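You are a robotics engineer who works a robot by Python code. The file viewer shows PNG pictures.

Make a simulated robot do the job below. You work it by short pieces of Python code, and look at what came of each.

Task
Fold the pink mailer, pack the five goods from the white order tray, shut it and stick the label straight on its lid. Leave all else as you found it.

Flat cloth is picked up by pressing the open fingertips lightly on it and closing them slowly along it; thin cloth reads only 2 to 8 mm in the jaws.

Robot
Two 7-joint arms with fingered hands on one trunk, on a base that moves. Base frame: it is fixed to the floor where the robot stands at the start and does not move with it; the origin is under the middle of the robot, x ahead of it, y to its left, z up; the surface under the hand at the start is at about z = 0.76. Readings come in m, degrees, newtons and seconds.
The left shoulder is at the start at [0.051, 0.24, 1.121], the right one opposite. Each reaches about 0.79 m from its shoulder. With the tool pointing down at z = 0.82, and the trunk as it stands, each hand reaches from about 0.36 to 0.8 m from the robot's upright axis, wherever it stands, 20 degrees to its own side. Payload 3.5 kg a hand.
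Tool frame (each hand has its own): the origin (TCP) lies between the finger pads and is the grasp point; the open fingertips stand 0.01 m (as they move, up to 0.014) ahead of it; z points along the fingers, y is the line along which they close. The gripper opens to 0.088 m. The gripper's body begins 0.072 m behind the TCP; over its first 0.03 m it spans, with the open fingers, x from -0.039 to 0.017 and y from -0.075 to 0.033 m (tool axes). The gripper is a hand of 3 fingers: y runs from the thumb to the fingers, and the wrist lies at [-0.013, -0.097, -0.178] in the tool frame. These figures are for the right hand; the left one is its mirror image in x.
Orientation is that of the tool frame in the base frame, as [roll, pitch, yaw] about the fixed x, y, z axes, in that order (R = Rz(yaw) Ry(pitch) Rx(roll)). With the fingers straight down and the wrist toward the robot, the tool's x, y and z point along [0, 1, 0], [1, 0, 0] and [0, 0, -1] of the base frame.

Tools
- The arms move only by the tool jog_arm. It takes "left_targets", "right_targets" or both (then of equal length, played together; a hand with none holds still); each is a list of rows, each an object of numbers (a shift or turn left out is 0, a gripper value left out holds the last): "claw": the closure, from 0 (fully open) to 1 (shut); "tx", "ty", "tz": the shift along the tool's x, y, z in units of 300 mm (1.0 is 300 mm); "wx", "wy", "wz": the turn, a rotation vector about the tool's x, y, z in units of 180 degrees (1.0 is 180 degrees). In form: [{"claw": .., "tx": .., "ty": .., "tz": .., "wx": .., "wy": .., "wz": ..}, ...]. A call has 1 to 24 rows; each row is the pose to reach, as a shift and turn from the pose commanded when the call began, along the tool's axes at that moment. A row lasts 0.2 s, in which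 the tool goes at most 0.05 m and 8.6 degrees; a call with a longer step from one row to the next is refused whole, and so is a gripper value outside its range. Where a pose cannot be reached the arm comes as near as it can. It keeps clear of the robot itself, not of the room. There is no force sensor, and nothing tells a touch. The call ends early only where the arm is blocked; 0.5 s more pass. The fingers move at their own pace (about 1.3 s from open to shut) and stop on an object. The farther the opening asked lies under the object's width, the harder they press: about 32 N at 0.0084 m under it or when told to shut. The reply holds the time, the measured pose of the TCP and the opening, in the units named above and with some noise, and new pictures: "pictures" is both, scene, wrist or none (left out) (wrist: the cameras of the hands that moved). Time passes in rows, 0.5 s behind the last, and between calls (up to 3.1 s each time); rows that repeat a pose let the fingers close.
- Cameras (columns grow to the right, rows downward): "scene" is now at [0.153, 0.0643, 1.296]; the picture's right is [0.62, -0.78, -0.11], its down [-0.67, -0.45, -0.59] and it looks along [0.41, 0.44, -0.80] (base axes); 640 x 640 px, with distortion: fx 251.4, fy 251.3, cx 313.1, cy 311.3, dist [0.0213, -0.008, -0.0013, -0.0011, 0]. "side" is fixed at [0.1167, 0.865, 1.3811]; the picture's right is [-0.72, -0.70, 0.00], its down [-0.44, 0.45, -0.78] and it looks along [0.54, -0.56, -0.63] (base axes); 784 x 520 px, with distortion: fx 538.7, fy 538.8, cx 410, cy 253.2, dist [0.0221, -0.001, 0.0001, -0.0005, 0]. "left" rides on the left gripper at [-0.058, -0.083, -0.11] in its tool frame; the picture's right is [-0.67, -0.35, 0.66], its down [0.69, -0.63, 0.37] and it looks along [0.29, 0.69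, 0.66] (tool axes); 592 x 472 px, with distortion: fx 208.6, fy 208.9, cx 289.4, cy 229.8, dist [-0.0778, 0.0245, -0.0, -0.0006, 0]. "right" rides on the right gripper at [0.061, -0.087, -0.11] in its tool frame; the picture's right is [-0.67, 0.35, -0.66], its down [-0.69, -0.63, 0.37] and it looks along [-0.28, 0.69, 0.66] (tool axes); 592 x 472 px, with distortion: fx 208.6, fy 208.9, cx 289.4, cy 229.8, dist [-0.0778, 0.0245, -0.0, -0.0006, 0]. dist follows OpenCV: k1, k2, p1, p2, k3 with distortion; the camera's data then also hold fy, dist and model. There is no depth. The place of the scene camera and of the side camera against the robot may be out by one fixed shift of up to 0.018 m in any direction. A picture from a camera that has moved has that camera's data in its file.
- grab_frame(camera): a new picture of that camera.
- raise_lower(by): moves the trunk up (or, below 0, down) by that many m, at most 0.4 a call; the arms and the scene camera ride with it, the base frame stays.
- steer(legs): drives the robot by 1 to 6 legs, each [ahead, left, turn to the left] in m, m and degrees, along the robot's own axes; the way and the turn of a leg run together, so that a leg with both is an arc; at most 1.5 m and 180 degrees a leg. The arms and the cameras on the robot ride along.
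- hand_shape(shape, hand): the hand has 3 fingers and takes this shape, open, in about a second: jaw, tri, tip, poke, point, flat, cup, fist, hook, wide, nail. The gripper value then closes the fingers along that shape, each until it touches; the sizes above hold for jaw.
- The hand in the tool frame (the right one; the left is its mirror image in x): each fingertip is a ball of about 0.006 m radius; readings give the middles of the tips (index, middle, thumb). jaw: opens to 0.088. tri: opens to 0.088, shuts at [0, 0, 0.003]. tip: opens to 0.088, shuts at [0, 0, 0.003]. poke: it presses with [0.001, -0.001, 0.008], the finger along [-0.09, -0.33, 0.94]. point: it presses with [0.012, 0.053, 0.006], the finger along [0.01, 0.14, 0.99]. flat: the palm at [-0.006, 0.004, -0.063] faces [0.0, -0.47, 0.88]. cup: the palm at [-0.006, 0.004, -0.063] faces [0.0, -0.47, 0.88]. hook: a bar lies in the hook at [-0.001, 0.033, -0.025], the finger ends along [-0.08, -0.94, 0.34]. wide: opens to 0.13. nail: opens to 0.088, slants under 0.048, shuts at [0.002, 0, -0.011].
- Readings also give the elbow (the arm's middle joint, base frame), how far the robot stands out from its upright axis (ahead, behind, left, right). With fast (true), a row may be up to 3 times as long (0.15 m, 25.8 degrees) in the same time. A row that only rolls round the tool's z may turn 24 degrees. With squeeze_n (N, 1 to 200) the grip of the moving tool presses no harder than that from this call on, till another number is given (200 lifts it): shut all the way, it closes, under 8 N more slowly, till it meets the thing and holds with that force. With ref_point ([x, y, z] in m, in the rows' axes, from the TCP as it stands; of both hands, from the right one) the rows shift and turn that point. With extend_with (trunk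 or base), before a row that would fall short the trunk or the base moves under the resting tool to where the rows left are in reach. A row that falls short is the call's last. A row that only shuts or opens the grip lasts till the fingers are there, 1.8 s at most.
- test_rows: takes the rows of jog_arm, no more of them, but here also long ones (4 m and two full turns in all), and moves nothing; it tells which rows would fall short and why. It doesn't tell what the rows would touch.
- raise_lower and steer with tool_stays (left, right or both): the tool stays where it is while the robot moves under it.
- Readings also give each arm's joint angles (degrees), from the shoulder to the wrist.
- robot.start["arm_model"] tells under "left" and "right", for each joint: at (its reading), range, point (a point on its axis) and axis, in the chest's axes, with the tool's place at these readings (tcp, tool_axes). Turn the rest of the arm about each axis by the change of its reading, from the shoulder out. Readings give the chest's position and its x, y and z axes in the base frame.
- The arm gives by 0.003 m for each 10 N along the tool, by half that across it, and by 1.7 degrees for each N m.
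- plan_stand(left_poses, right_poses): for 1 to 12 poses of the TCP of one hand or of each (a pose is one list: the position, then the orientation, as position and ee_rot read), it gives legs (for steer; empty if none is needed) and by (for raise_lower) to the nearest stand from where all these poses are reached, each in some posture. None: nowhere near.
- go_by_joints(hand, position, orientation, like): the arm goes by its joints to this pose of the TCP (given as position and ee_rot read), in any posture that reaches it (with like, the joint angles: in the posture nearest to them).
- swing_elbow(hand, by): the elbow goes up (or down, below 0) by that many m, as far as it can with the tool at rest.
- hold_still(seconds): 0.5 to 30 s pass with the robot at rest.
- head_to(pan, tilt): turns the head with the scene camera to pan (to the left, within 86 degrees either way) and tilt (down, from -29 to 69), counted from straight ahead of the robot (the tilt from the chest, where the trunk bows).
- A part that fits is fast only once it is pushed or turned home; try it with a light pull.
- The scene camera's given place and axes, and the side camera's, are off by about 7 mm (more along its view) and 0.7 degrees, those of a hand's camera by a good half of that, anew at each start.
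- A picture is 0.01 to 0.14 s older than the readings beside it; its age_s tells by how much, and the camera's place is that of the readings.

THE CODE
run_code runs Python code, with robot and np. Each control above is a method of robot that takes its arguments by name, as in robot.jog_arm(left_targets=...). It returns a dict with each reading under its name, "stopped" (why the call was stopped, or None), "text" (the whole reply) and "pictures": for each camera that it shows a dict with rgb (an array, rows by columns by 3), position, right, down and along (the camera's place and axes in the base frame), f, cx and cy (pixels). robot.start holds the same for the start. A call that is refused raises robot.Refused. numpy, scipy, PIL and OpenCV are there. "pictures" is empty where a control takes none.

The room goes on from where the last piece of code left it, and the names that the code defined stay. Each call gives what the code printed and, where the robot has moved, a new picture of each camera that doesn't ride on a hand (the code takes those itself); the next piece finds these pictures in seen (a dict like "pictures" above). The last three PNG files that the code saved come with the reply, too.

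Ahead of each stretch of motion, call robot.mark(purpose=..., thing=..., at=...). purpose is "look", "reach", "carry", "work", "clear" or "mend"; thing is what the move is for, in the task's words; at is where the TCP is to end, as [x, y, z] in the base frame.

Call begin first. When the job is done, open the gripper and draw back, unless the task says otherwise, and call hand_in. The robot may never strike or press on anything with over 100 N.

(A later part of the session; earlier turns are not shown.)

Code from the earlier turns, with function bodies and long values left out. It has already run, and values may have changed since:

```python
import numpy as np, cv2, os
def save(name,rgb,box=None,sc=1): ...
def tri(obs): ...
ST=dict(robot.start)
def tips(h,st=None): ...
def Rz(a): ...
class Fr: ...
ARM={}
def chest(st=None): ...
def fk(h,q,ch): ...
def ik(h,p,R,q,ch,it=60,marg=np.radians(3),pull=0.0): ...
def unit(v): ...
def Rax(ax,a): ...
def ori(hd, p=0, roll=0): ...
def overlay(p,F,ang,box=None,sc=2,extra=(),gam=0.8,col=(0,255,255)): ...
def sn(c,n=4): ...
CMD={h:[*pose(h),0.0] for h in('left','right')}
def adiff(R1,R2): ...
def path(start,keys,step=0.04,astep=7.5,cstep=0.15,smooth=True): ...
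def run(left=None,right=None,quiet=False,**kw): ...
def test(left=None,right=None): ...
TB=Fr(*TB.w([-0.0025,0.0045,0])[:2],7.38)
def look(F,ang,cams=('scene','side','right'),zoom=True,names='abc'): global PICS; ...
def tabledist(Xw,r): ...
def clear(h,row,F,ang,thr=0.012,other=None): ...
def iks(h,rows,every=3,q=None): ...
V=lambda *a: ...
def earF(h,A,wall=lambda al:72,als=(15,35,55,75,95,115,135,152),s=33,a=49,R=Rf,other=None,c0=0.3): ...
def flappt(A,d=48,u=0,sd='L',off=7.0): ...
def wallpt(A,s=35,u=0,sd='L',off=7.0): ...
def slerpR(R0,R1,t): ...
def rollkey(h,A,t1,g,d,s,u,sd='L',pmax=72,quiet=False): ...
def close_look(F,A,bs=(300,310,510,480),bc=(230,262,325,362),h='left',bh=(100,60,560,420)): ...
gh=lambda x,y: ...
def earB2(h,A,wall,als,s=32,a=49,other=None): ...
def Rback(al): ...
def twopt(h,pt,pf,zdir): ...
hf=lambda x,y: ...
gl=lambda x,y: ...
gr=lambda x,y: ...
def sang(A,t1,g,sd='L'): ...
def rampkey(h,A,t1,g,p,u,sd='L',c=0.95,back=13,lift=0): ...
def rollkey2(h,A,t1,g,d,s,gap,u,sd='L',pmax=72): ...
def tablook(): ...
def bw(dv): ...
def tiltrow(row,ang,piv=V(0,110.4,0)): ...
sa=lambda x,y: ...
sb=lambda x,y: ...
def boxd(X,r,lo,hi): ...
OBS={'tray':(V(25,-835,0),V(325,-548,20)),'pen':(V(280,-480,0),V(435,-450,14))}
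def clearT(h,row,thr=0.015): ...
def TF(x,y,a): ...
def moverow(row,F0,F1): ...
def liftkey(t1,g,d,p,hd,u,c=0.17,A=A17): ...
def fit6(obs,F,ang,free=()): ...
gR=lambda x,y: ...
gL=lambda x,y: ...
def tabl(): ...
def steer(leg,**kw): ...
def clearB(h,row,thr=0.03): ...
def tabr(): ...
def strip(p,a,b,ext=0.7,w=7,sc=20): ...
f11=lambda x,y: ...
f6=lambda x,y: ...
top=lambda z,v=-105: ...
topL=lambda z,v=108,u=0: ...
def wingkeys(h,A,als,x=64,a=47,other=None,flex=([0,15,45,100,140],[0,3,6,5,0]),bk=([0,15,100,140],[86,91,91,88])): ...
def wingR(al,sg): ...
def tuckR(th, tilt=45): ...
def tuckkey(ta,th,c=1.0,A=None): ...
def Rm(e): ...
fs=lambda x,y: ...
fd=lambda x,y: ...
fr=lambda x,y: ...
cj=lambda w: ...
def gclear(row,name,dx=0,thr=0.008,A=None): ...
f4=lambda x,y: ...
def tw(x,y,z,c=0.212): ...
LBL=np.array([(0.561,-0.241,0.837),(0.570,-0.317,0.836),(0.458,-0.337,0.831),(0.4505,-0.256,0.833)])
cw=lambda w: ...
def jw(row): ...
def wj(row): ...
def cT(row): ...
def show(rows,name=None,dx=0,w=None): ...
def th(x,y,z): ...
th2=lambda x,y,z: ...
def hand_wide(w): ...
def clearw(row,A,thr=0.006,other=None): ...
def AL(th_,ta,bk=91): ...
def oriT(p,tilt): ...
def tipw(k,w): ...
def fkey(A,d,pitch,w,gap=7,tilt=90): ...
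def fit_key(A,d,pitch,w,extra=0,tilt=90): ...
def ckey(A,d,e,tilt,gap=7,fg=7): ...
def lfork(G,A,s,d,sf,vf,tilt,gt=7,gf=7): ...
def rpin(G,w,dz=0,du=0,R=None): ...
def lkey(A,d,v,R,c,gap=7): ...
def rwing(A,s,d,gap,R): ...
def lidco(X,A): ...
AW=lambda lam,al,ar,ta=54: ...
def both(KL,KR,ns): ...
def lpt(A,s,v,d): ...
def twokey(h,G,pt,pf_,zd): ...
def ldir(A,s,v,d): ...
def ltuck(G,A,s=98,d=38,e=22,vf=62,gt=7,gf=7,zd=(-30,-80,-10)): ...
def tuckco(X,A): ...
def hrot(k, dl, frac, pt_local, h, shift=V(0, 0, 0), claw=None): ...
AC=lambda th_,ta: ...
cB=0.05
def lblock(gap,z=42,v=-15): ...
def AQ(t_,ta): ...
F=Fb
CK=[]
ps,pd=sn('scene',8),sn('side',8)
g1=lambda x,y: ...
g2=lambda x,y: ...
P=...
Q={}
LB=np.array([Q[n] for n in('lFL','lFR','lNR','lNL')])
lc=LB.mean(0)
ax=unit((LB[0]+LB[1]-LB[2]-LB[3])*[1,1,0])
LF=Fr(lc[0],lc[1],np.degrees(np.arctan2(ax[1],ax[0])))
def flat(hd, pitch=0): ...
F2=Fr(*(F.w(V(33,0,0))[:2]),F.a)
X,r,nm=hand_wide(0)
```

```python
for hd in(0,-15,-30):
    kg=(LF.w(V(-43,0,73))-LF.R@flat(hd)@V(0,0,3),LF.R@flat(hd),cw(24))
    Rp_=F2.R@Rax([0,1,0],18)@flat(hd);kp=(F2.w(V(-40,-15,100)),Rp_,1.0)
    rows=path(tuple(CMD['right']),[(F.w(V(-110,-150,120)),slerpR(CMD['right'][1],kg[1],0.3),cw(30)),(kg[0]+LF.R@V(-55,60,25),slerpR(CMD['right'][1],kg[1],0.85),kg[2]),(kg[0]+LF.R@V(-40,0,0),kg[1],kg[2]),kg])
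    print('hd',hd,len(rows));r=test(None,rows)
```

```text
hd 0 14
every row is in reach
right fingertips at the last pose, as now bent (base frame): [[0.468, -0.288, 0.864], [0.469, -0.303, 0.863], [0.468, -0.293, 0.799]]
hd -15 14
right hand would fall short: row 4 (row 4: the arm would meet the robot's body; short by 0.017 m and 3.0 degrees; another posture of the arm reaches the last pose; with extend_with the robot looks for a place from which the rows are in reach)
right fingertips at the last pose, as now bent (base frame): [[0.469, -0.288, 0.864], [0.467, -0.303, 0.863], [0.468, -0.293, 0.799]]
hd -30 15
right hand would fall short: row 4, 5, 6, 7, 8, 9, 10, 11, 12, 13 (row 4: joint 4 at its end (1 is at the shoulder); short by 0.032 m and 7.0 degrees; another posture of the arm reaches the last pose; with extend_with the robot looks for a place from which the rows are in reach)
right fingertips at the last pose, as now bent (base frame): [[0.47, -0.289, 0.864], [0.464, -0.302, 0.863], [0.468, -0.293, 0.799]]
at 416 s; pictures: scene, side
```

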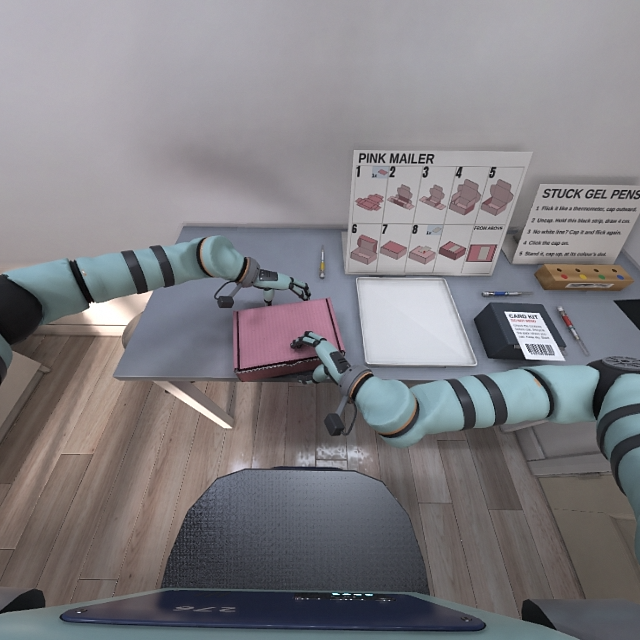

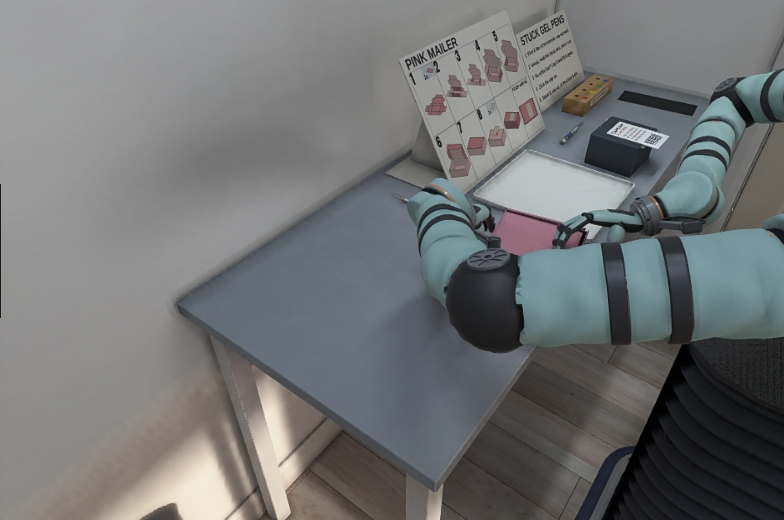

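```python
F1=F;A_cl=dict(AQ(-1,90),front=88)
def rthumb(G,u,z,pp=35,w=52,v=-16):
    R=oriT(pp,50);return (G.w(V(u,v,z)-R@tipw('t',w)),G.R@R,cw(w))
kHome=CK[-1]
R1=[kHome]+path(kHome,[rthumb(F1,-100,55,29)+(0.012,),rthumb(F1,-86,50)+(0.012,),rthumb(F2,-86,50)+(0.012,),rthumb(F2,-79.6,50)+(0.005,)])
F=F2;lb=lblock(0);F=F1
L1=[tuple(CMD['left'])]+path(tuple(CMD['left']),[lb],step=0.014)
kg=(LF.w(V(-43,0,73))-LF.R@flat(0)@V(0,0,3),LF.R@flat(0),cw(26))
kpre=(kg[0]+LF.R@V(-36,0,0),kg[1],kg[2]);Ra=R1[-1][1]
R2=path(R1[-1],[(R1[-1][0]+F.R@V(-22,-22,22),Ra,cw(50),0.025),(TB.w(V(5,-540,120)),slerpR(Ra,kg[1],0.4),cw(40)),(TB.w(V(-12,-720,102)),slerpR(Ra,kg[1],0.8),cw(30)),(kpre[0]+LF.R@V(-8,50,5),kg[1],kg[2]),kpre+(0.03,)],step=0.045)
RP=ori(-90,0,0);lw=(F2.w(V(85,45,140)),F2.R@RP,0.3)
L2=path(lb,[(lb[0]+F.R@V(12,0,12),lb[1],cB,0.02),(F2.w(V(98,10,105)),slerpR(lb[1],lw[1],0.6),0.2),lw],step=0.035)
L=L1+[L1[-1]]*(len(R1)-len(L1))+L2;R_=R1+R2
for i,r_ in enumerate(R_):
    l_=L[min(i,len(L)-1)];F=F1 if i<4 else F2
    X,r,nm=hand_wide(130*(1-r_[2]));X=r_[0]+X@r_[1].T;td=tabledist(X,r)
    print(i,np.round(TB.l(r_[0])*1000),np.round(F1.l(r_[0]+r_[1]@tipw('t',130*(1-r_[2])))*1000),clearw(r_,A_cl,0.01,other=l_),clearT('right',wj(r_),0.02),'tab',nm[td.argmin()],round(td.min()*1000),'|',clear('left',l_,F,A_cl,0.008),clearB('left',l_))
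F=F1
print(len(R1),len(R2));test(L,R_)
```

```text
0 [  11. -407.   67.] [-108.  -14.   54.] idx/lid 6, mid/lid -2  tab thb 51 | idx/back 0, thb/back -0, idx/lid 0, thb/lid 3 
1 [  18. -408.   72.] [-99. -16.  55.] mid/lid 6  tab thb 50 |  
2 [  29. -405.   70.] [-86. -16.  50.] thb/front 6, mid/lid 7  tab thb 44 |  
3 [  42. -403.   70.] [-72. -16.  50.] thb/front -7, mid/lid 7, thb/lid 3, thb/tuck -2  tab thb 44 |  
4 [  55. -400.   70.] [-60. -16.  50.] mid/lid 7  tab thb 44 | idx/back -0, thb/back -1, idx/lid -0, thb/lid 2 
5 [  63. -399.   70.] [-51. -16.  50.] thb/front 5, mid/lid 7, thb/tuck 10  tab thb 44 | idx/back -0, thb/back -1, idx/lid -0, thb/lid 2 
6 [  68. -398.   70.] [-47. -16.  50.] thb/front 0, mid/lid 7, thb/lid 9, thb/tuck 5  tab thb 44 | idx/back -0, thb/back -1, idx/lid -0, thb/lid 2 
7 [  57. -413.   85.] [-60. -28.  65.]   tab thb 59 |  
8 [  46. -432.   95.] [-73. -44.  76.]   tab thb 70 |  
9 [  34. -455.  105.] [-86. -64.  84.]   tab thb 78 |  
10 [  21. -482.  113.] [-101.  -87.   91.]   tab thb 85 |  
11 [  11. -512.  118.] [-114. -115.   96.]   tab thb 90 |  
12 [   4. -545.  120.] [-123. -146.   97.]   tab thb 91 |  
13 [  -0. -583.  118.] [-132. -183.   95.]   tab thb 90 |  
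14 [  -4. -626.  114.] [-142. -225.   91.]   tab thb 86 |  
15 [  -8. -671.  108.] [-152. -268.   86.]   tab thb 81 |  
16 [ -12. -715.  103.] [-161. -311.   81.]   tab thb 76 |  
17 [ -14. -758.   96.] [-170. -354.   75.]   tab thb 70 |  
18 [ -14. -802.   86.] [-177. -398.   66.]   tab thb 62 |  
19 [ -12. -842.   79.] [-182. -438.   59.]   tab thb 54 |  
20 [ -10. -873.   75.] [-186. -469.   56.]  thb/label 14 tab thb 49 |  
21 [  -6. -899.   73.] [-187. -495.   54.]  idx/label 11 tab thb 46 |  
7 15
right hand would fall short: row 18, 19, 20, 21, 22 (row 18: joint 7 at its end (1 is at the shoulder); short by 0.025 m and 3.0 degrees; another posture of the arm reaches the last pose; with extend_with the robot looks for a place from which the rows are in reach)
left fingertips at the last pose, as now bent (base frame): [[0.561, 0.265, 0.898], [0.575, 0.271, 0.899], [0.534, 0.358, 0.9]]
right fingertips at the last pose, as now bent (base frame): [[0.432, -0.292, 0.864], [0.433, -0.307, 0.863], [0.432, -0.296, 0.799]]
at 416 s; pictures: scene, side
```

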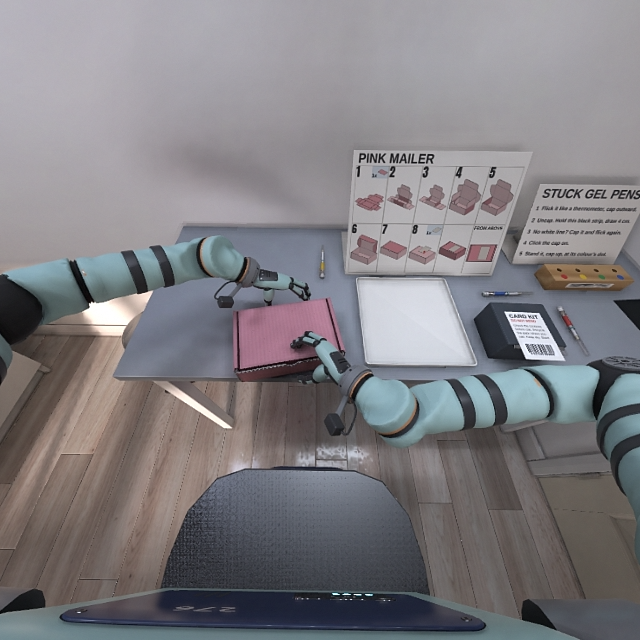

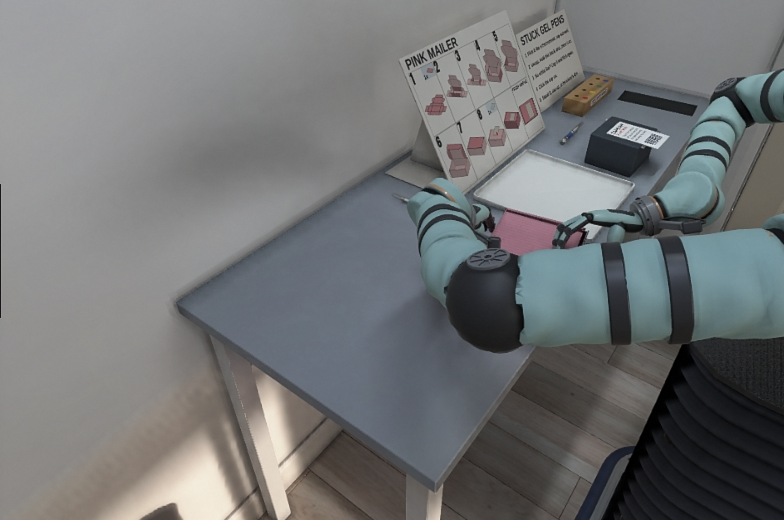

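```python
robot.mark(purpose='work',thing='mailer: press the lid home, push it back from the table edge',at=[float(x) for x in R1[-1][0]])
run(left=L1,right=R1)
print('R',np.round(F2.l(tips('right'))*1000,1),'L',np.round(F2.l(tips('left'))*1000,1))
robot.mark(purpose='clear',thing='mailer',at=[float(x) for x in R2[1][0]])
run(left=L2,right=R2[:2])
F=F2;A=A_cl;look(F,A,('scene','left','right'))
```

```text
t 418.0 rows 7
left meas-cmd mm [-0.8  0.   2.1] deg [ 0.  -0.3  0. ] w 0.079 q [74, 43, -74, 72, -68, 49, 111]
right meas-cmd mm [-0.1 -1.5  0.2] deg [ 0.1  0.2 -0. ] w 0.0512 q [52, 46, -83, 120, -29, -53, 145]
R [[-29.  -12.5  89.1]
 [-22.8 -23.2  81.2]
 [-81.9 -16.   50.1]] L [[ 76.6 -62.6  52.7]
 [ 90.5 -61.2  50.6]
 [ 75.1  31.3  33.4]]
t 420.1 rows 4
left meas-cmd mm [ 0.4 -0.9  0. ] deg [ 0.1 -0.2  0.4] w 0.0609 q [89, 57, -82, 87, -78, 56, 124]
right meas-cmd mm [-0.8 -1.1 -0.5] deg [0.2 0.2 0.2] w 0.0512 q [50, 54, -83, 129, -29, -57, 144]
at 420 s; pictures: scene, side, a.png, b.png, c.png
```

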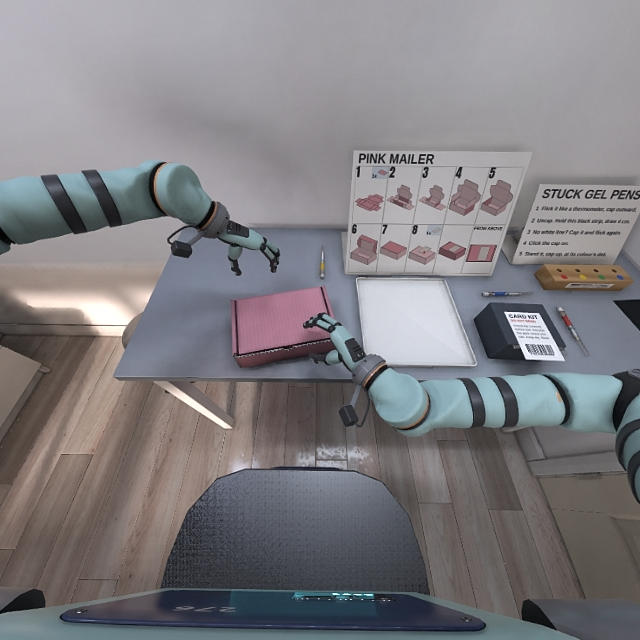

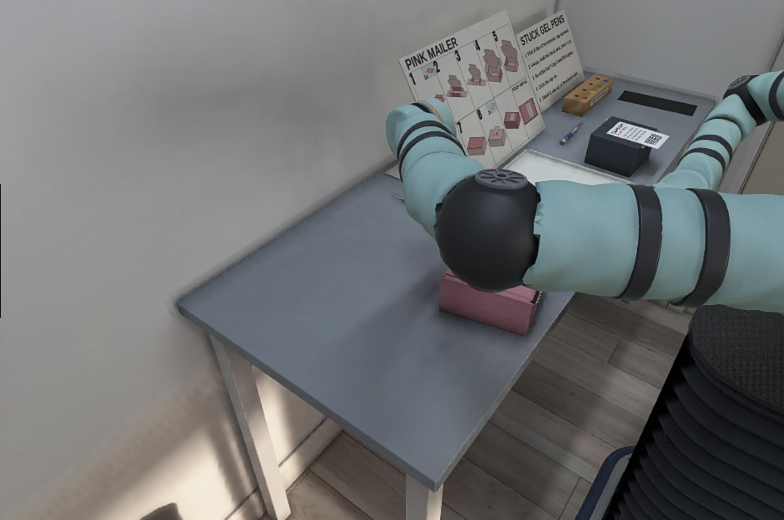

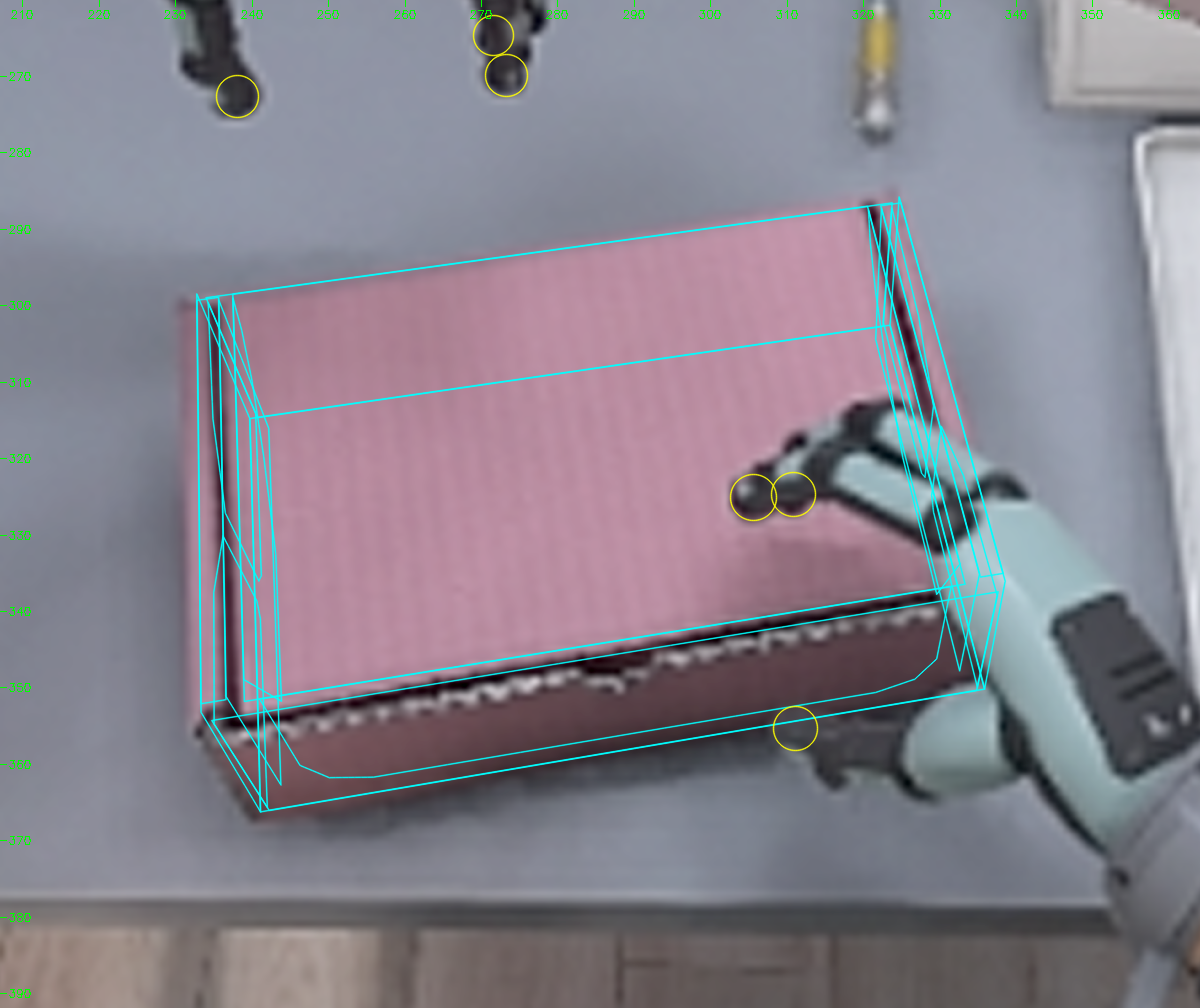

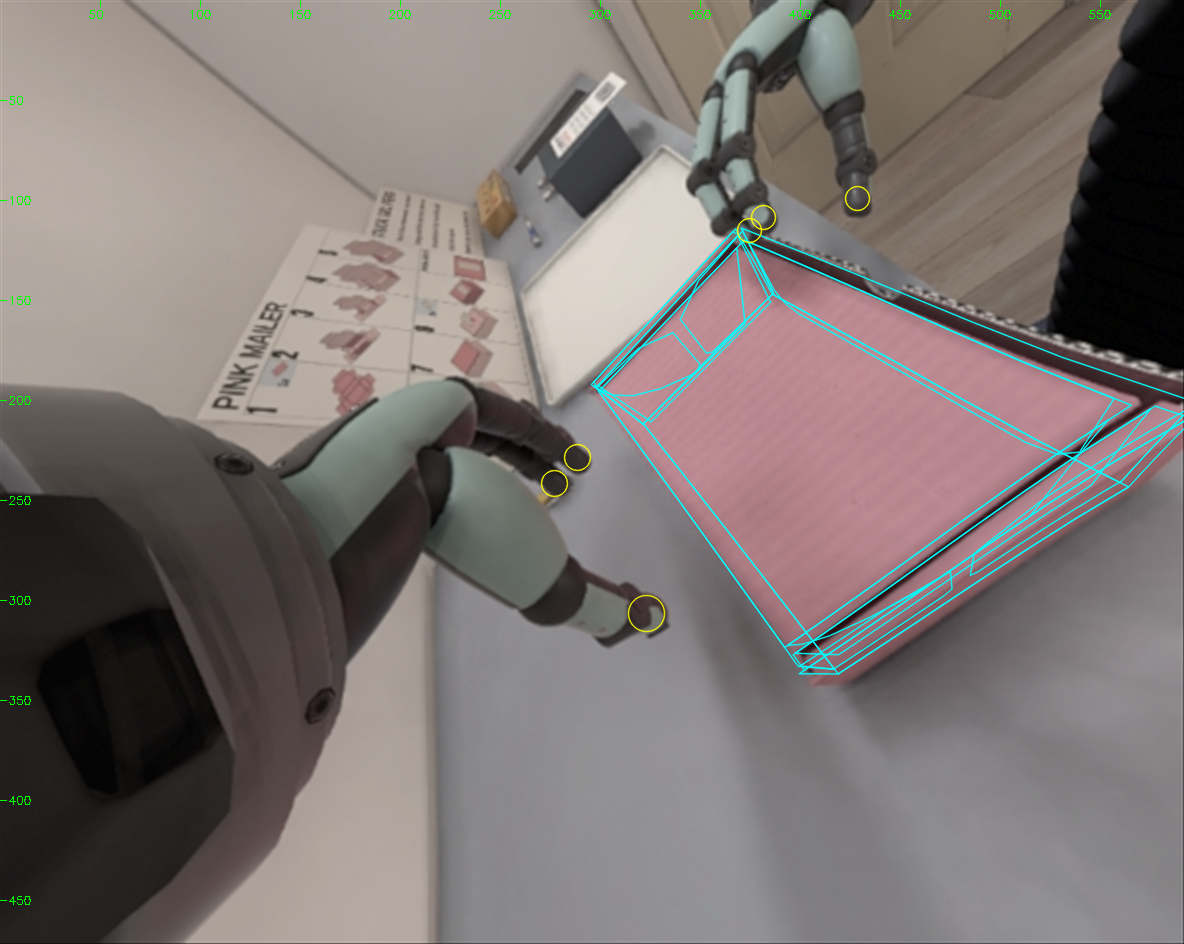

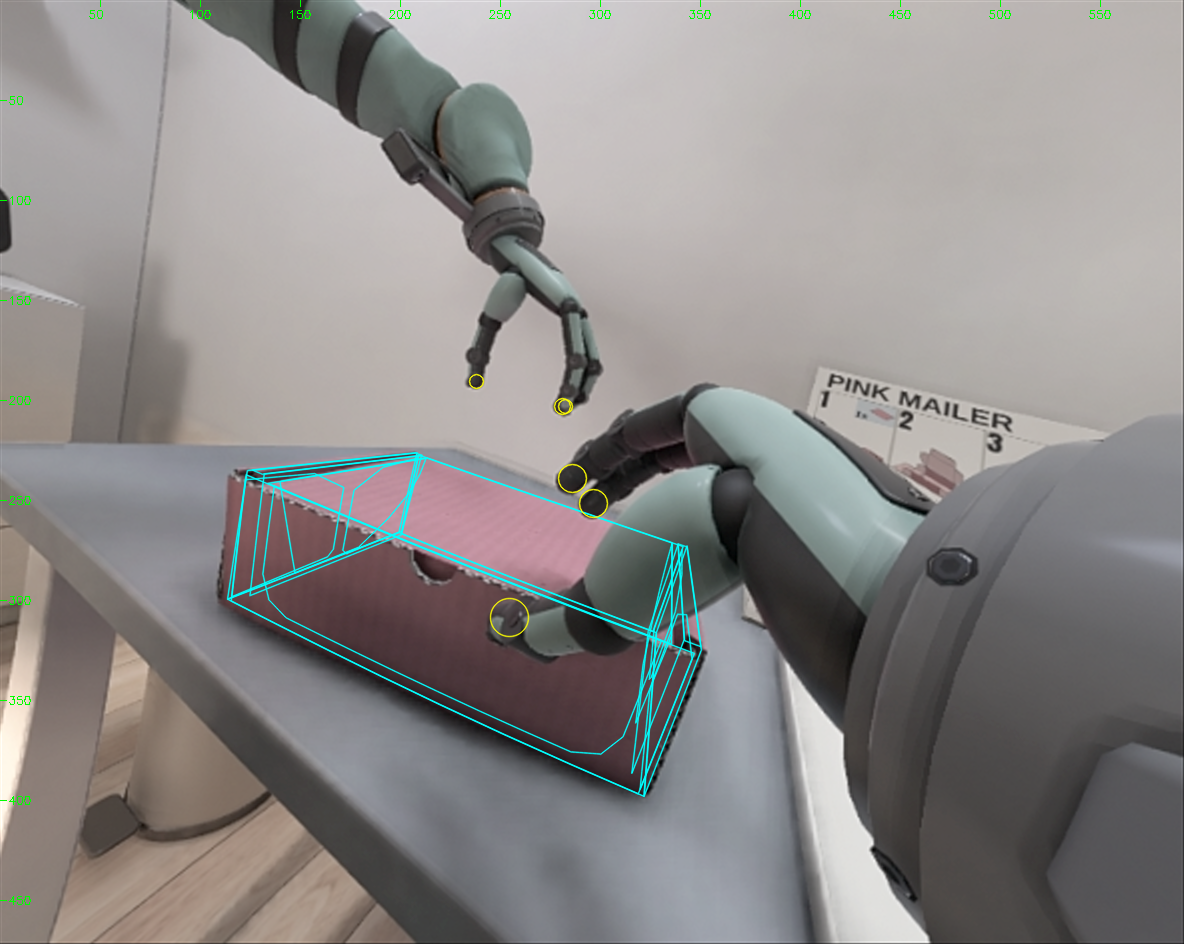

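```python
import io,contextlib
def qtest(left,right):
    with contextlib.redirect_stdout(io.StringIO()): r=test(left,right)
    return r['text'].split('\n')[0][:170]
k0=tuple(CMD['right']);print(np.round(TB.l(k0[0])*1000))
def reachL(hd,pitch,f1,f2,z1,x1,step=0.048):
    R=LF.R@flat(hd,pitch);kg=(LF.w(V(-43,0,73))-R@V(0,0,3),R,cw(26));kpre=(kg[0]+LF.R@V(-34,0,0),R,kg[2])
    rows=path(k0,[(TB.w(V(x1,-560,z1)),slerpR(k0[1],R,f1),cw(40)),(TB.w(V(-10,-780,(z1+73)/2)),slerpR(k0[1],R,f2),cw(30)),kpre],step=step)
    return rows,kg
for hd in(0,-10,-20):
  for f1,f2 in((0.3,0.7),(0.5,0.95),(0.15,0.5)):
    for z1,x1 in((110,15),(85,0)):
        rows,kg=reachL(hd,0,f1,f2,z1,x1);print(hd,f1,f2,z1,x1,len(rows),qtest(None,rows+[kg]))
```

```text
[  46. -432.   95.]
0 0.3 0.7 110 15 11 right hand would fall short: row 7, 8, 9, 10, 11, 12 (row 7: joint 7 at its end (1 is at the shoulder); short by 0.033 m and 4.0 degrees; another posture of the arm reach
0 0.3 0.7 85 0 11 right hand would fall short: row 6, 7, 8, 9, 10, 11, 12 (row 6: joint 7 at its end (1 is at the shoulder); short by 0.004 m and 1.0 degrees; another posture of the arm re
0 0.5 0.95 110 15 13 right hand would fall short: row 10, 11, 12, 13, 14 (row 10: joint 7 at its end (1 is at the shoulder); short by 0.012 m and 3.0 degrees; another posture of the arm reach
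0 0.5 0.95 85 0 13 right hand would fall short: row 10, 11, 12, 13, 14 (row 10: joint 7 at its end (1 is at the shoulder); short by 0.042 m and 6.0 degrees; another posture of the arm reach
0 0.15 0.5 110 15 14 right hand would fall short: row 6, 7, 8, 9, 10, 11, 12, 13, 14, 15 (row 6: joint 7 at its end (1 is at the shoulder); short by 0.022 m and 2.0 degrees; another posture o
0 0.15 0.5 85 0 14 right hand would fall short: row 6, 7, 8, 9, 10, 11, 12, 13, 14, 15 (row 6: joint 7 at its end (1 is at the shoulder); short by 0.031 m and 3.0 degrees; another posture o
-10 0.3 0.7 110 15 12 right hand would fall short: row 9, 10, 11, 12, 13 (row 9: joint 7 at its end (1 is at the shoulder); short by 0.036 m and 6.0 degrees; another posture of the arm reaches
-10 0.3 0.7 85 0 12 right hand would fall short: row 8, 9, 10, 11, 12, 13 (row 8: joint 7 at its end (1 is at the shoulder); short by 0.012 m and 2.0 degrees; another posture of the arm reac
-10 0.5 0.95 110 15 14 right hand would fall short: row 12, 13, 14, 15 (row 12: joint 7 at its end (1 is at the shoulder); short by 0.019 m and 1.0 degrees; another posture of the arm reaches t
-10 0.5 0.95 85 0 13 right hand would fall short: row 11, 12, 13, 14 (row 11: joint 7 at its end (1 is at the shoulder); short by 0.011 m and 2.0 degrees; another posture of the arm reaches t
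-10 0.15 0.5 110 15 14 right hand would fall short: row 7, 8, 9, 10, 11, 12, 13, 14, 15 (row 7: joint 7 at its end (1 is at the shoulder); short by 0.045 m and 5.0 degrees; another posture of t
-10 0.15 0.5 85 0 14 right hand would fall short: row 6, 7, 8, 9, 10, 11, 12, 13, 14, 15 (row 6: joint 7 at its end (1 is at the shoulder); short by 0.01 m and 1.0 degrees; another posture of
-20 0.3 0.7 110 15 13 right hand would fall short: row 12, 13, 14 (row 12: joint 7 at its end (1 is at the shoulder); short by 0.029 m and 6.0 degrees; another posture of the arm reaches the l
-20 0.3 0.7 85 0 12 right hand would fall short: row 11, 12, 13 (row 11: joint 7 at its end (1 is at the shoulder); short by 0.033 m and 7.0 degrees; another posture of the arm reaches the l
-20 0.5 0.95 110 15 14 right hand would fall short: row 14, 15 (row 14: joint 7 at its end (1 is at the shoulder); short by 0.044 m and 2.0 degrees; another posture of the arm reaches the last 
-20 0.5 0.95 85 0 14 right hand would fall short: row 14, 15 (row 14: joint 7 at its end (1 is at the shoulder); short by 0.046 m and 2.0 degrees; another posture of the arm reaches the last 
-20 0.15 0.5 110 15 15 right hand would fall short: row 8, 9, 10, 11, 12, 13, 14, 15, 16 (row 8: joint 7 at its end (1 is at the shoulder); short by 0.031 m and 5.0 degrees; another posture of 
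-20 0.15 0.5 85 0 15 right hand would fall short: row 8, 9, 10, 11, 12, 13, 14, 15, 16 (row 8: joint 7 at its end (1 is at the shoulder); short by 0.034 m and 5.0 degrees; another posture of
at 420 s; pictures: scene, side
```

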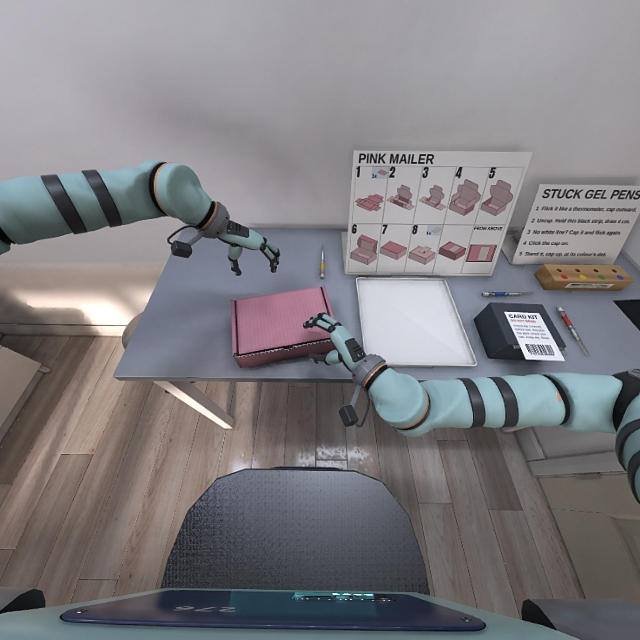

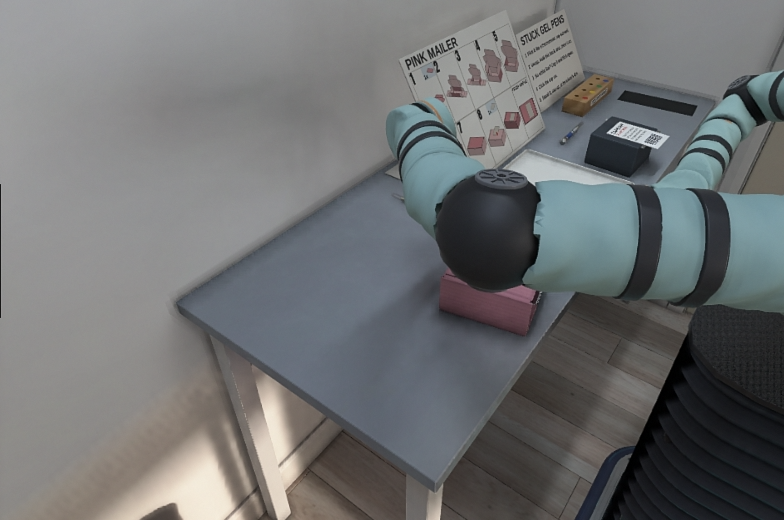

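```python
ch=chest()
def family(h,k,n=150,seed=0):
    rg=np.random.default_rng(seed);lim=ARM[h]['lim'];out=[]
    for i in range(n):
        q,e=ik(h,k[0],k[1],rg.uniform(lim[:,0],lim[:,1]),ch,it=80)
        if e<3e-4:
            P=fk(h,q,ch)[2];m=np.degrees(np.minimum(q-lim[:,0],lim[:,1]-q)).min()
            out.append((np.degrees(q).round().astype(int).tolist(),np.round(TB.l(P[3])*1000).astype(int).tolist(),round(m)))
    return out
for hd in(0,-15):
    R=LF.R@flat(hd);kg=(LF.w(V(-43,0,73))-R@V(0,0,3),R,cw(26))
    fam=family('right',kg);fam=[f for f in fam if f[0][6]>0 and f[0][5]<0];fam.sort(key=lambda f:f[1][1])
    print('hd',hd)
    for f in fam[::max(1,len(fam)//12)]: print(f)
print(np.round(TB.l(np.array(ST['right_elbow']))*1000))
```

```text
hd 0
hd -15
[-110. -857.  216.]
at 420 s; pictures: none, as the robot has not moved
```

```python
def showfam(k,n=200,m=14):
    fam=family('right',k,n);fam.sort(key=lambda f:(np.sign(f[0][5]),np.sign(f[0][6]),f[1][1]));print(len(fam))
    for f in fam[::max(1,len(fam)//m)]: print('  ',f)
for hd in(0,-25):
    R=LF.R@flat(hd);kg=(LF.w(V(-43,0,73))-R@V(0,0,3),R,cw(26));print('grasp hd',hd);showfam(kg)
    Rp_=F2.R@Rax([0,1,0],18)@flat(hd);print('place');showfam((F2.w(V(-40,-15,100)),Rp_,1.0))
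```

```text
grasp hd 0
112
   ([11, 72, -65, 84, -51, -126, -149], [-271, -938, 234], 23)
   ([36, 74, -103, 84, -9, -161, -121], [-203, -932, 257], 3)
   ([-8, 58, -26, 83, -89, -97, -158], [-346, -908, 185], 14)
   ([-9, 19, 23, 83, -159, -69, -132], [-378, -769, 81], 5)
   ([7, -2, 58, 84, 161, -81, -98], [-302, -676, 51], 3)
   ([52, 2, 130, 84, 147, -151, -41], [-103, -660, 118], 13)
   ([22, -7, 82, 84, 148, -98, -80], [-235, -645, 58], 16)
   ([8, 71, -59, 84, 40, 122, -55], [-281, -936, 229], 42)
   ([3, 68, -50, 84, 39, 116, -50], [-298, -932, 220], 48)
   ([36, 74, -103, 84, 29, 161, -84], [-202, -932, 257], 3)
   ([-12, 48, -12, 83, 24, 86, -26], [-371, -880, 156], 54)
   ([-10, 21, 21, 83, -14, 69, 8], [-380, -777, 85], 44)
   ([2, 2, 49, 84, -55, 76, 32], [-324, -693, 54], 25)
   ([43, -4, 114, 84, -130, 128, 30], [-145, -643, 91], 19)
place
75
   ([39, 22, -79, 104, -50, -94, 126], [-137, -727, 104], 40)
   ([49, 23, -89, 105, -36, -109, 136], [-93, -721, 134], 36)
   ([19, 14, -59, 104, -77, -65, 114], [-234, -704, 61], 37)
   ([69, 20, -109, 104, 1, -142, 166], [-28, -681, 202], 6)
   ([6, 4, -47, 103, -100, -44, 113], [-303, -658, 51], 27)
   ([-2, -6, -38, 103, -125, -30, 123], [-344, -613, 58], 17)
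   ([-9, -14, -33, 103, -155, -24, 143], [-369, -573, 72], 9)
   ([52, 23, -92, 105, 73, 114, -116], [-82, -718, 144], 39)
   ([64, 22, -104, 104, 72, 133, -121], [-41, -694, 185], 31)
   ([72, 19, -111, 104, 69, 147, -126], [-21, -672, 212], 17)
   ([3, 0, -43, 103, 52, 38, -84], [-321, -641, 52], 23)
   ([-9, -14, -32, 103, 11, 23, -47], [-370, -570, 73], 9)
   ([-12, -20, -29, 102, -10, 23, -28], [-380, -546, 84], 3)
   ([-13, -20, -29, 102, -12, 23, -27], [-380, -544, 86], 3)
   ([-13, -20, -29, 102, -12, 23, -27], [-380, -544, 86], 3)
grasp hd -25
107
   ([25, 70, -82, 94, -3, -160, -145], [-226, -928, 230], 4)
   ([23, 70, -80, 94, -8, -156, -149], [-231, -928, 228], 8)
   ([14, 68, -65, 93, -28, -140, -164], [-262, -927, 214], 8)
   ([-10, 8, 20, 92, -146, -58, -169], [-381, -713, 66], 3)
   ([-7, 1, 29, 92, -160, -56, -159], [-366, -681, 59], 4)
   ([10, -16, 60, 93, 161, -65, -126], [-289, -602, 57], 3)
   ([61, -8, 137, 93, 135, -124, -77], [-85, -599, 141], 10)
   ([46, -18, 113, 93, 137, -100, -93], [-148, -572, 104], 5)
   ([25, 70, -83, 94, 35, 161, -108], [-225, -928, 230], 3)
   ([4, 63, -50, 93, 47, 125, -82], [-295, -919, 196], 39)
   ([-10, 45, -19, 92, 43, 93, -63], [-365, -869, 142], 52)
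   ([-11, 13, 15, 92, 12, 61, -28], [-388, -737, 73], 36)
   ([-6, 0, 31, 92, -14, 56, -6], [-361, -673, 57], 23)
   ([60, -8, 137, 93, -131, 124, 16], [-86, -598, 140], 10)
   ([21, -20, 76, 94, -71, 74, 25], [-245, -580, 67], 3)
   ([45, -18, 111, 93, -102, 98, 26], [-155, -571, 101], 5)
place
73
   ([42, 8, -80, 91, -35, -125, 125], [-132, -651, 98], 31)
   ([48, 9, -85, 91, -22, -135, 133], [-108, -649, 114], 29)
   ([56, 9, -93, 91, 0, -153, 150], [-79, -640, 139], 11)
   ([21, 0, -61, 91, -74, -90, 108], [-233, -629, 60], 23)
   ([5, -11, -47, 90, -104, -67, 108], [-308, -581, 62], 12)
   ([1, -15, -43, 90, -114, -61, 110], [-327, -561, 69], 8)
   ([-2, -18, -41, 90, -120, -58, 112], [-337, -550, 75], 5)
   ([-4, -20, -39, 90, -126, -56, 114], [-344, -541, 79], 3)
   ([42, 8, -80, 91, 57, 125, -143], [-131, -651, 99], 29)
   ([55, 9, -92, 91, 53, 150, -156], [-82, -641, 136], 14)
   ([13, -5, -54, 91, 47, 79, -119], [-270, -610, 57], 18)
   ([-3, -20, -39, 90, 25, 56, -96], [-343, -542, 78], 3)
   ([-4, -20, -39, 90, 25, 56, -95], [-344, -541, 79], 3)
   ([-4, -20, -39, 90, 25, 56, -95], [-344, -541, 79], 3)
   ([-4, -20, -39, 90, 25, 56, -95], [-344, -541, 79], 3)
at 420 s; pictures: none, as the robot has not moved
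```

```python
def flatB(hd,pitch=0): return flat(hd,pitch)@Rz(180)
for hd in(0,15,30):
    R=LF.R@flatB(hd);kg=(LF.w(V(-43,0,73))-R@V(0,0,3),R,cw(26));print('grasp hd',hd,round(adiff(k0[1],R)));showfam(kg,80,10)
    Rp_=F2.R@Rax([0,1,0],22)@flatB(hd);print('place');showfam((F2.w(V(-38,-15,108)),Rp_,1.0),80,10)
```

```text
grasp hd 0 168
52
   ([-36, 86, 1, 122, -7, -27, -76], [-358, -959, 349], 22)
   ([86, 106, -141, 124, -37, -45, -23], [-250, -950, 429], 6)
   ([-22, 35, 25, 123, 61, -55, -169], [-430, -838, 142], 3)
   ([89, 16, 144, 123, 29, -132, 94], [12, -676, 294], 3)
   ([79, 4, 132, 124, 47, -140, 117], [-13, -634, 228], 15)
   ([46, -12, 97, 125, 69, -131, 150], [-134, -602, 103], 11)
   ([-15, 23, 32, 123, -151, 67, -34], [-410, -789, 101], 13)
   ([77, 2, 131, 124, 121, 140, -168], [-18, -629, 219], 4)
   ([-36, 85, 1, 122, 161, 27, 88], [-361, -959, 346], 3)
   ([166, 115, 144, 118, 124, 38, 129], [-281, -951, 414], 3)
   ([-30, 57, 14, 122, -154, 35, 18], [-426, -911, 232], 10)
place
30
   ([65, 21, -65, 116, 75, -127, -54], [-28, -685, 203], 28)
   ([23, -19, -33, 114, 24, -133, -114], [-227, -538, 86], 4)
   ([137, 10, -129, 115, 70, -46, -28], [-42, -534, 521], 18)
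   ([158, -13, -144, 114, 32, -17, 18], [-146, -426, 533], 3)
   ([33, -6, -40, 115, 115, 142, -21], [-169, -595, 87], 17)
   ([23, -20, -33, 114, 106, 132, -32], [-229, -536, 86], 3)
   ([63, 20, -63, 116, 161, 130, 31], [-35, -683, 192], 3)
   ([95, 27, -92, 116, -161, 96, 77], [21, -671, 351], 3)
   ([96, 27, -93, 116, -160, 95, 78], [21, -669, 355], 4)
   ([100, 27, -97, 116, -157, 91, 83], [22, -661, 376], 7)
grasp hd 15 162
57
   ([-39, 84, 7, 114, 19, -1, -125], [-371, -957, 346], 27)
   ([-38, 82, 8, 114, 63, -3, -169], [-377, -955, 339], 3)
   ([89, 109, -144, 115, -76, -34, -2], [-261, -951, 432], 3)
   ([89, 109, -144, 115, -76, -34, -2], [-261, -951, 432], 3)
   ([88, 26, 143, 115, 18, -141, 87], [7, -726, 305], 4)
   ([79, 15, 133, 116, 48, -160, 117], [-6, -689, 246], 4)
   ([-24, 43, 26, 115, -119, 51, -43], [-428, -872, 175], 29)
   ([-10, 21, 41, 115, -139, 83, -64], [-382, -786, 90], 25)
   ([-39, 84, 6, 114, 152, 2, 101], [-368, -958, 350], 12)
   ([65, 109, -119, 116, 88, 33, 161], [-265, -952, 430], 11)
   ([83, 109, -137, 116, 87, 33, 161], [-262, -951, 432], 10)
   ([79, 15, 133, 116, 87, 160, 156], [-6, -689, 245], 4)
place
28
   ([45, 16, -47, 120, 64, -123, -90], [-101, -692, 122], 24)
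   ([119, 29, -118, 121, 57, -54, -46], [8, -648, 467], 23)
   ([22, -17, -27, 119, 38, -130, -128], [-229, -554, 79], 6)
   ([20, -20, -26, 119, 34, -129, -132], [-239, -540, 83], 3)
   ([147, 2, -144, 120, 14, -29, 15], [-83, -492, 544], 3)
   ([148, 2, -144, 120, 14, -29, 16], [-83, -491, 544], 3)
   ([25, -11, -30, 119, 128, 132, -36], [-208, -581, 76], 12)
   ([20, -20, -26, 119, 121, 129, -45], [-238, -541, 82], 3)
   ([87, 36, -87, 121, -161, 84, 66], [10, -727, 326], 3)
   ([87, 36, -87, 121, -161, 84, 66], [10, -727, 326], 3)
   ([87, 36, -87, 121, -161, 83, 66], [10, -727, 326], 3)
   ([89, 36, -89, 122, -160, 82, 68], [12, -724, 335], 4)
   ([101, 35, -100, 121, -155, 71, 82], [18, -704, 388], 9)
   ([46, 17, -48, 120, 161, 122, 8], [-94, -697, 128], 3)
grasp hd 30 155
53
   ([-36, 94, -2, 103, -157, -23, 60], [-331, -962, 378], 7)
   ([57, 108, -110, 106, -114, -36, 30], [-262, -953, 426], 37)
   ([89, 107, -144, 105, -112, -38, 28], [-252, -950, 430], 3)
   ([85, 31, 140, 105, 12, -149, 86], [-2, -754, 302], 7)
   ([82, 26, 136, 105, 28, -161, 101], [-4, -740, 278], 3)
   ([-29, 103, -16, 104, 38, 29, -156], [-295, -959, 406], 16)
   ([66, 108, -119, 106, 47, 36, -169], [-260, -952, 427], 3)
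   ([167, 115, 144, 100, 37, 32, -160], [-280, -951, 416], 3)
   ([-18, 44, 30, 105, -107, 68, -72], [-403, -876, 165], 39)
   ([3, 18, 53, 106, -149, 112, -97], [-319, -777, 75], 15)
   ([82, 26, 136, 105, 65, 161, 138], [-4, -740, 278], 3)
place
31
   ([111, 39, -114, 122, 47, -41, -66], [9, -712, 440], 22)
   ([134, 20, -140, 121, 3, -29, -6], [-24, -593, 526], 7)
   ([20, -20, -17, 120, 51, -133, -144], [-234, -544, 82], 3)
   ([138, 15, -144, 121, -8, -30, 11], [-38, -563, 535], 3)
   ([24, -11, -21, 120, 143, 131, -50], [-212, -584, 73], 12)
   ([65, 39, -66, 122, -158, 81, 35], [-35, -777, 237], 6)
   ([67, 40, -68, 122, -157, 79, 37], [-31, -777, 247], 7)
   ([61, 37, -61, 122, -161, 85, 29], [-45, -773, 215], 3)
   ([61, 37, -61, 122, -161, 85, 29], [-46, -773, 215], 3)
   ([90, 44, -93, 122, -151, 58, 64], [2, -762, 353], 13)
   ([119, 34, -123, 122, -161, 35, 110], [4, -679, 474], 3)
at 420 s; pictures: none, as the robot has not moved
```

```python
q0=np.radians(ST['right_joint angles'])
def simj(q0,q1,n=12,w=51,pr=True):
    mn=1
    for t in np.linspace(0,1,n+1):
        q=q0+(q1-q0)*t;p,R,P,Ax=fk('right',q,ch);X,r,nm=hand_wide(w);X=p+X@R.T;td=tabledist(X,r);mn=min(mn,td.min())
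        if pr: print('  ',np.round(TB.l(p)*1000),'z',np.round(TB.R.T@R[:,2],2),'y',np.round(TB.R.T@R[:,1],2),'elb',np.round(TB.l(P[3])*1000),nm[td.argmin()],round(td.min()*1000),clearw((p,R,cw(w)),A_cl,0.02),clearT('right',(p,R,cj(w)),0.02))
    return mn
R=LF.R@flat(0);kg=(LF.w(V(-43,0,73))-R@V(0,0,3),R,cw(26))
kj=(kg[0]+LF.R@V(-50,0,12),R,kg[2])
for seed in([-12,48,-12,95,24,86,-26],[8,71,-59,95,40,122,-55]):
    q1,e=ik('right',kj[0],kj[1],np.radians(seed),ch);print(np.degrees(q1).round(),e);simj(q0,q1)
```

```text
[-22.  49.  -9.  90.  23.  89. -28.] 1.7303193659078792e-06
   [  43. -432.   96.] z [ 0.35  0.7  -0.62] y [0.79 0.14 0.6 ] elb [-108. -857.  216.] thb 70  
   [  38. -436.   62.] z [ 0.26  0.66 -0.7 ] y [0.81 0.25 0.53] elb [-128. -861.  199.] thb 37 idx/front 6, mid/front 7, idx/lid 5, mid/lid -2, idx/tuck 5, mid/tuck 3 
   [  31. -442.   36.] z [ 0.17  0.65 -0.74] y [0.8  0.34 0.49] elb [-150. -866.  185.] thb 13 idx/front -6, mid/front -1, palm/front 17, idx/lid 1, mid/lid -8, idx/tuck -1, mid/tuck -6, mid/eFR 17, palm/eFR 19, mid/wR 15, mid/sR 17, palm/sR 19, mid/tR 14, palm/tR 20, mid/iR 14 
   [  24. -450.   19.] z [ 0.11  0.65 -0.75] y [0.78 0.41 0.47] elb [-173. -870.  172.] thb -4 mid/floor 20, idx/front 4, mid/front -8, palm/front 12, idx/lid 13, mid/lid 0, palm/lid 18, idx/tuck 8, mid/tuck -6, palm/tuck 19, mid/eFR 8, palm/eFR 13, mid/wR 12, mid/sR 12, palm/sR 14, mid/tR 10, palm/tR 17, mid/iR 10, palm/iR 18 
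   [  20. -462.   11.] z [ 0.08  0.69 -0.72] y [0.74 0.44 0.5 ] elb [-197. -874.  163.] thb -3 mid/floor 15, idx/front 12, mid/front -4, palm/front 19, mid/lid 11, idx/tuck 16, mid/tuck 1, mid/eFR 6, palm/eFR 19, mid/wR 15, mid/sR 9, mid/tR 14, mid/iR 9 
   [  19. -480.    9.] z [ 0.1   0.73 -0.67] y [0.7  0.42 0.57] elb [-223. -877.  155.] thb -5 mid/floor 19, idx/front 17, mid/front 2, mid/lid 15, mid/tuck 8, mid/eFR 2, mid/wR 18, mid/sR 4, mid/tR 16, mid/iR 8 
   [  23. -506.   14.] z [ 0.17  0.78 -0.6 ] y [0.66 0.36 0.66] elb [-250. -880.  150.] thb -9 idx/front 20, mid/front 11, idx/eFR 20, mid/eFR 11, mid/sR 11, mid/iR 18 thb/tray 13
   [  31. -542.   22.] z [ 0.29  0.81 -0.51] y [0.6  0.26 0.76] elb [-277. -882.  148.] thb -10  thb/tray 7
   [  38. -591.   31.] z [ 0.46  0.79 -0.41] y [0.51 0.15 0.85] elb [-304. -883.  148.] thb -2  thb/tray -4
   [  42. -653.   42.] z [ 0.65  0.7  -0.31] y [0.4  0.04 0.92] elb [-332. -884.  152.] thb 7  thb/tray -7
   [  37. -727.   54.] z [ 0.83  0.52 -0.21] y [ 0.26 -0.03  0.96] elb [-359. -885.  158.] thb 17  thb/tray -3
   [  18. -810.   68.] z [ 0.96  0.27 -0.1 ] y [ 0.12 -0.05  0.99] elb [-386. -884.  166.] thb 30  thb/tray 13
   [ -20. -898.   85.] z [ 1.   -0.04 -0.  ] y [ 0. -0.  1.] elb [-413. -883.  178.] thb 50  
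[ -1.  74. -55.  91.  33. 129. -61.] 6.827167189613536e-07
   [  43. -432.   96.] z [ 0.35  0.7  -0.62] y [0.79 0.14 0.6 ] elb [-108. -857.  216.] thb 70  
   [  21. -443.   41.] z [ 0.19  0.63 -0.75] y [0.8  0.34 0.49] elb [-126. -868.  210.] thb 19 idx/front 4, mid/front -7, idx/lid 10, mid/lid -2, idx/tuck 9, mid/tuck -2 
   [  -8. -457.    3.] z [ 0.04  0.58 -0.81] y [0.76 0.51 0.4 ] elb [-144. -878.  206.] mid 3 mid/front 19 
   [ -36. -470.  -19.] z [-0.08  0.58 -0.81] y [0.69 0.62 0.37] elb [-163. -888.  203.] mid -6  
   [ -60. -484.  -26.] z [-0.15  0.62 -0.77] y [0.61 0.67 0.42] elb [-181. -897.  202.] mid 13  
   [ -73. -500.  -20.] z [-0.16  0.7  -0.7 ] y [0.55 0.65 0.52] elb [-200. -905.  203.] mid 30  
   [ -74. -520.   -6.] z [-0.09  0.79 -0.6 ] y [0.51 0.56 0.66] elb [-218. -913.  205.] mid 42  
   [ -65. -550.   12.] z [ 0.05  0.87 -0.49] y [0.47 0.41 0.78] elb [-235. -920.  209.] mid 46  
   [ -47. -591.   30.] z [ 0.26  0.89 -0.36] y [0.41 0.24 0.88] elb [-252. -926.  215.] thb 53  
   [ -26. -648.   48.] z [ 0.51  0.82 -0.24] y [0.31 0.09 0.95] elb [-269. -932.  221.] thb 33  
   [ -10. -720.   62.] z [ 0.76  0.63 -0.14] y [ 0.19 -0.01  0.98] elb [-284. -937.  230.] thb 28  
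   [  -6. -805.   74.] z [ 0.94  0.33 -0.06] y [ 0.08 -0.04  1.  ] elb [-298. -941.  239.] thb 37  
   [ -20. -898.   85.] z [ 1.   -0.04 -0.  ] y [ 0. -0.  1.] elb [-312. -945.  249.] thb 50
at 420 s; pictures: none, as the robot has not moved
```

```python
Rg=LF.R@flat(0);kg=(LF.w(V(-43,0,73))-Rg@V(0,0,3),Rg,cw(26));kpre=(kg[0]+LF.R@V(-36,0,0),Rg,kg[2])
def var(y1,z1,dp,dh,f2):
    a7=k0[1]@np.array([0,0.6,0.8]);axh=unit(np.cross([0,0,1],a7))
    R1_=Rz(dh)@Rax(axh,dp)@k0[1]
    return path(k0,[(TB.w(V(0,y1,z1)),R1_,cw(42)),(TB.w(V(-18,-820,95)),slerpR(R1_,Rg,f2),cw(32)),kpre],step=0.048,astep=8.2)
res=[]
for y1 in(-600,-680):
  for z1 in(110,):
    for dp in(-10,0,10,20,30):
      for dh in(0,-15):
        for f2 in(0.45,):
            rows=var(y1,z1,dp,dh,f2);t=qtest(None,rows+[kg]);res.append((y1,z1,dp,dh,f2,len(rows),t));print(res[-1][:6],t[:90] if 'every' in t else t[28:130])
```

```text
(-600, 110, -10, 0, 0.45, 15) every row is in reach
(-600, 110, -10, -15, 0.45, 14)  row 6, 7, 8, 9, 10, 11, 12, 13, 14, 15 (row 6: joint 7 at its end (1 is at the shoulder); short by 0.
(-600, 110, 0, 0, 0.45, 15) every row is in reach
(-600, 110, 0, -15, 0.45, 14)  row 7, 8, 9, 10, 11, 12, 13, 14, 15 (row 7: joint 7 at its end (1 is at the shoulder); short by 0.036
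(-600, 110, 10, 0, 0.45, 16) every row is in reach
(-600, 110, 10, -15, 0.45, 15)  row 4 (row 4: joint 4 at its end (1 is at the shoulder); short by 0.028 m and 3.0 degrees; another po
(-600, 110, 20, 0, 0.45, 16) every row is in reach
(-600, 110, 20, -15, 0.45, 16)  row 3, 4, 5, 6, 7 (row 3: joint 4 at its end (1 is at the shoulder); short by 0.009 m and 1.0 degrees
(-600, 110, 30, 0, 0.45, 16) every row is in reach
(-600, 110, 30, -15, 0.45, 17)  row 3, 4, 5, 6, 7, 8, 9, 10 (row 3: joint 4 at its end (1 is at the shoulder); short by 0.021 m and 4
(-680, 110, -10, 0, 0.45, 15) every row is in reach
(-680, 110, -10, -15, 0.45, 13) every row is in reach
(-680, 110, 0, 0, 0.45, 16) every row is in reach
(-680, 110, 0, -15, 0.45, 14)  row 7, 8, 9, 10, 11, 12, 13, 14, 15 (row 7: joint 7 at its end (1 is at the shoulder); short by 0.04 
(-680, 110, 10, 0, 0.45, 17) every row is in reach
(-680, 110, 10, -15, 0.45, 16)  row 9, 10, 11, 12, 13, 14, 15, 16, 17 (row 9: joint 7 at its end (1 is at the shoulder); short by 0.0
(-680, 110, 20, 0, 0.45, 18) every row is in reach
(-680, 110, 20, -15, 0.45, 17) every row is in reach
(-680, 110, 30, 0, 0.45, 19)  row 9, 10, 11, 12, 13, 14, 15, 16, 17, 18, 19, 20 (row 9: joint 3, 7 at its end (1 is at the shoulder
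(-680, 110, 30, -15, 0.45, 18) every row is in reach
at 420 s; pictures: scene, side
```

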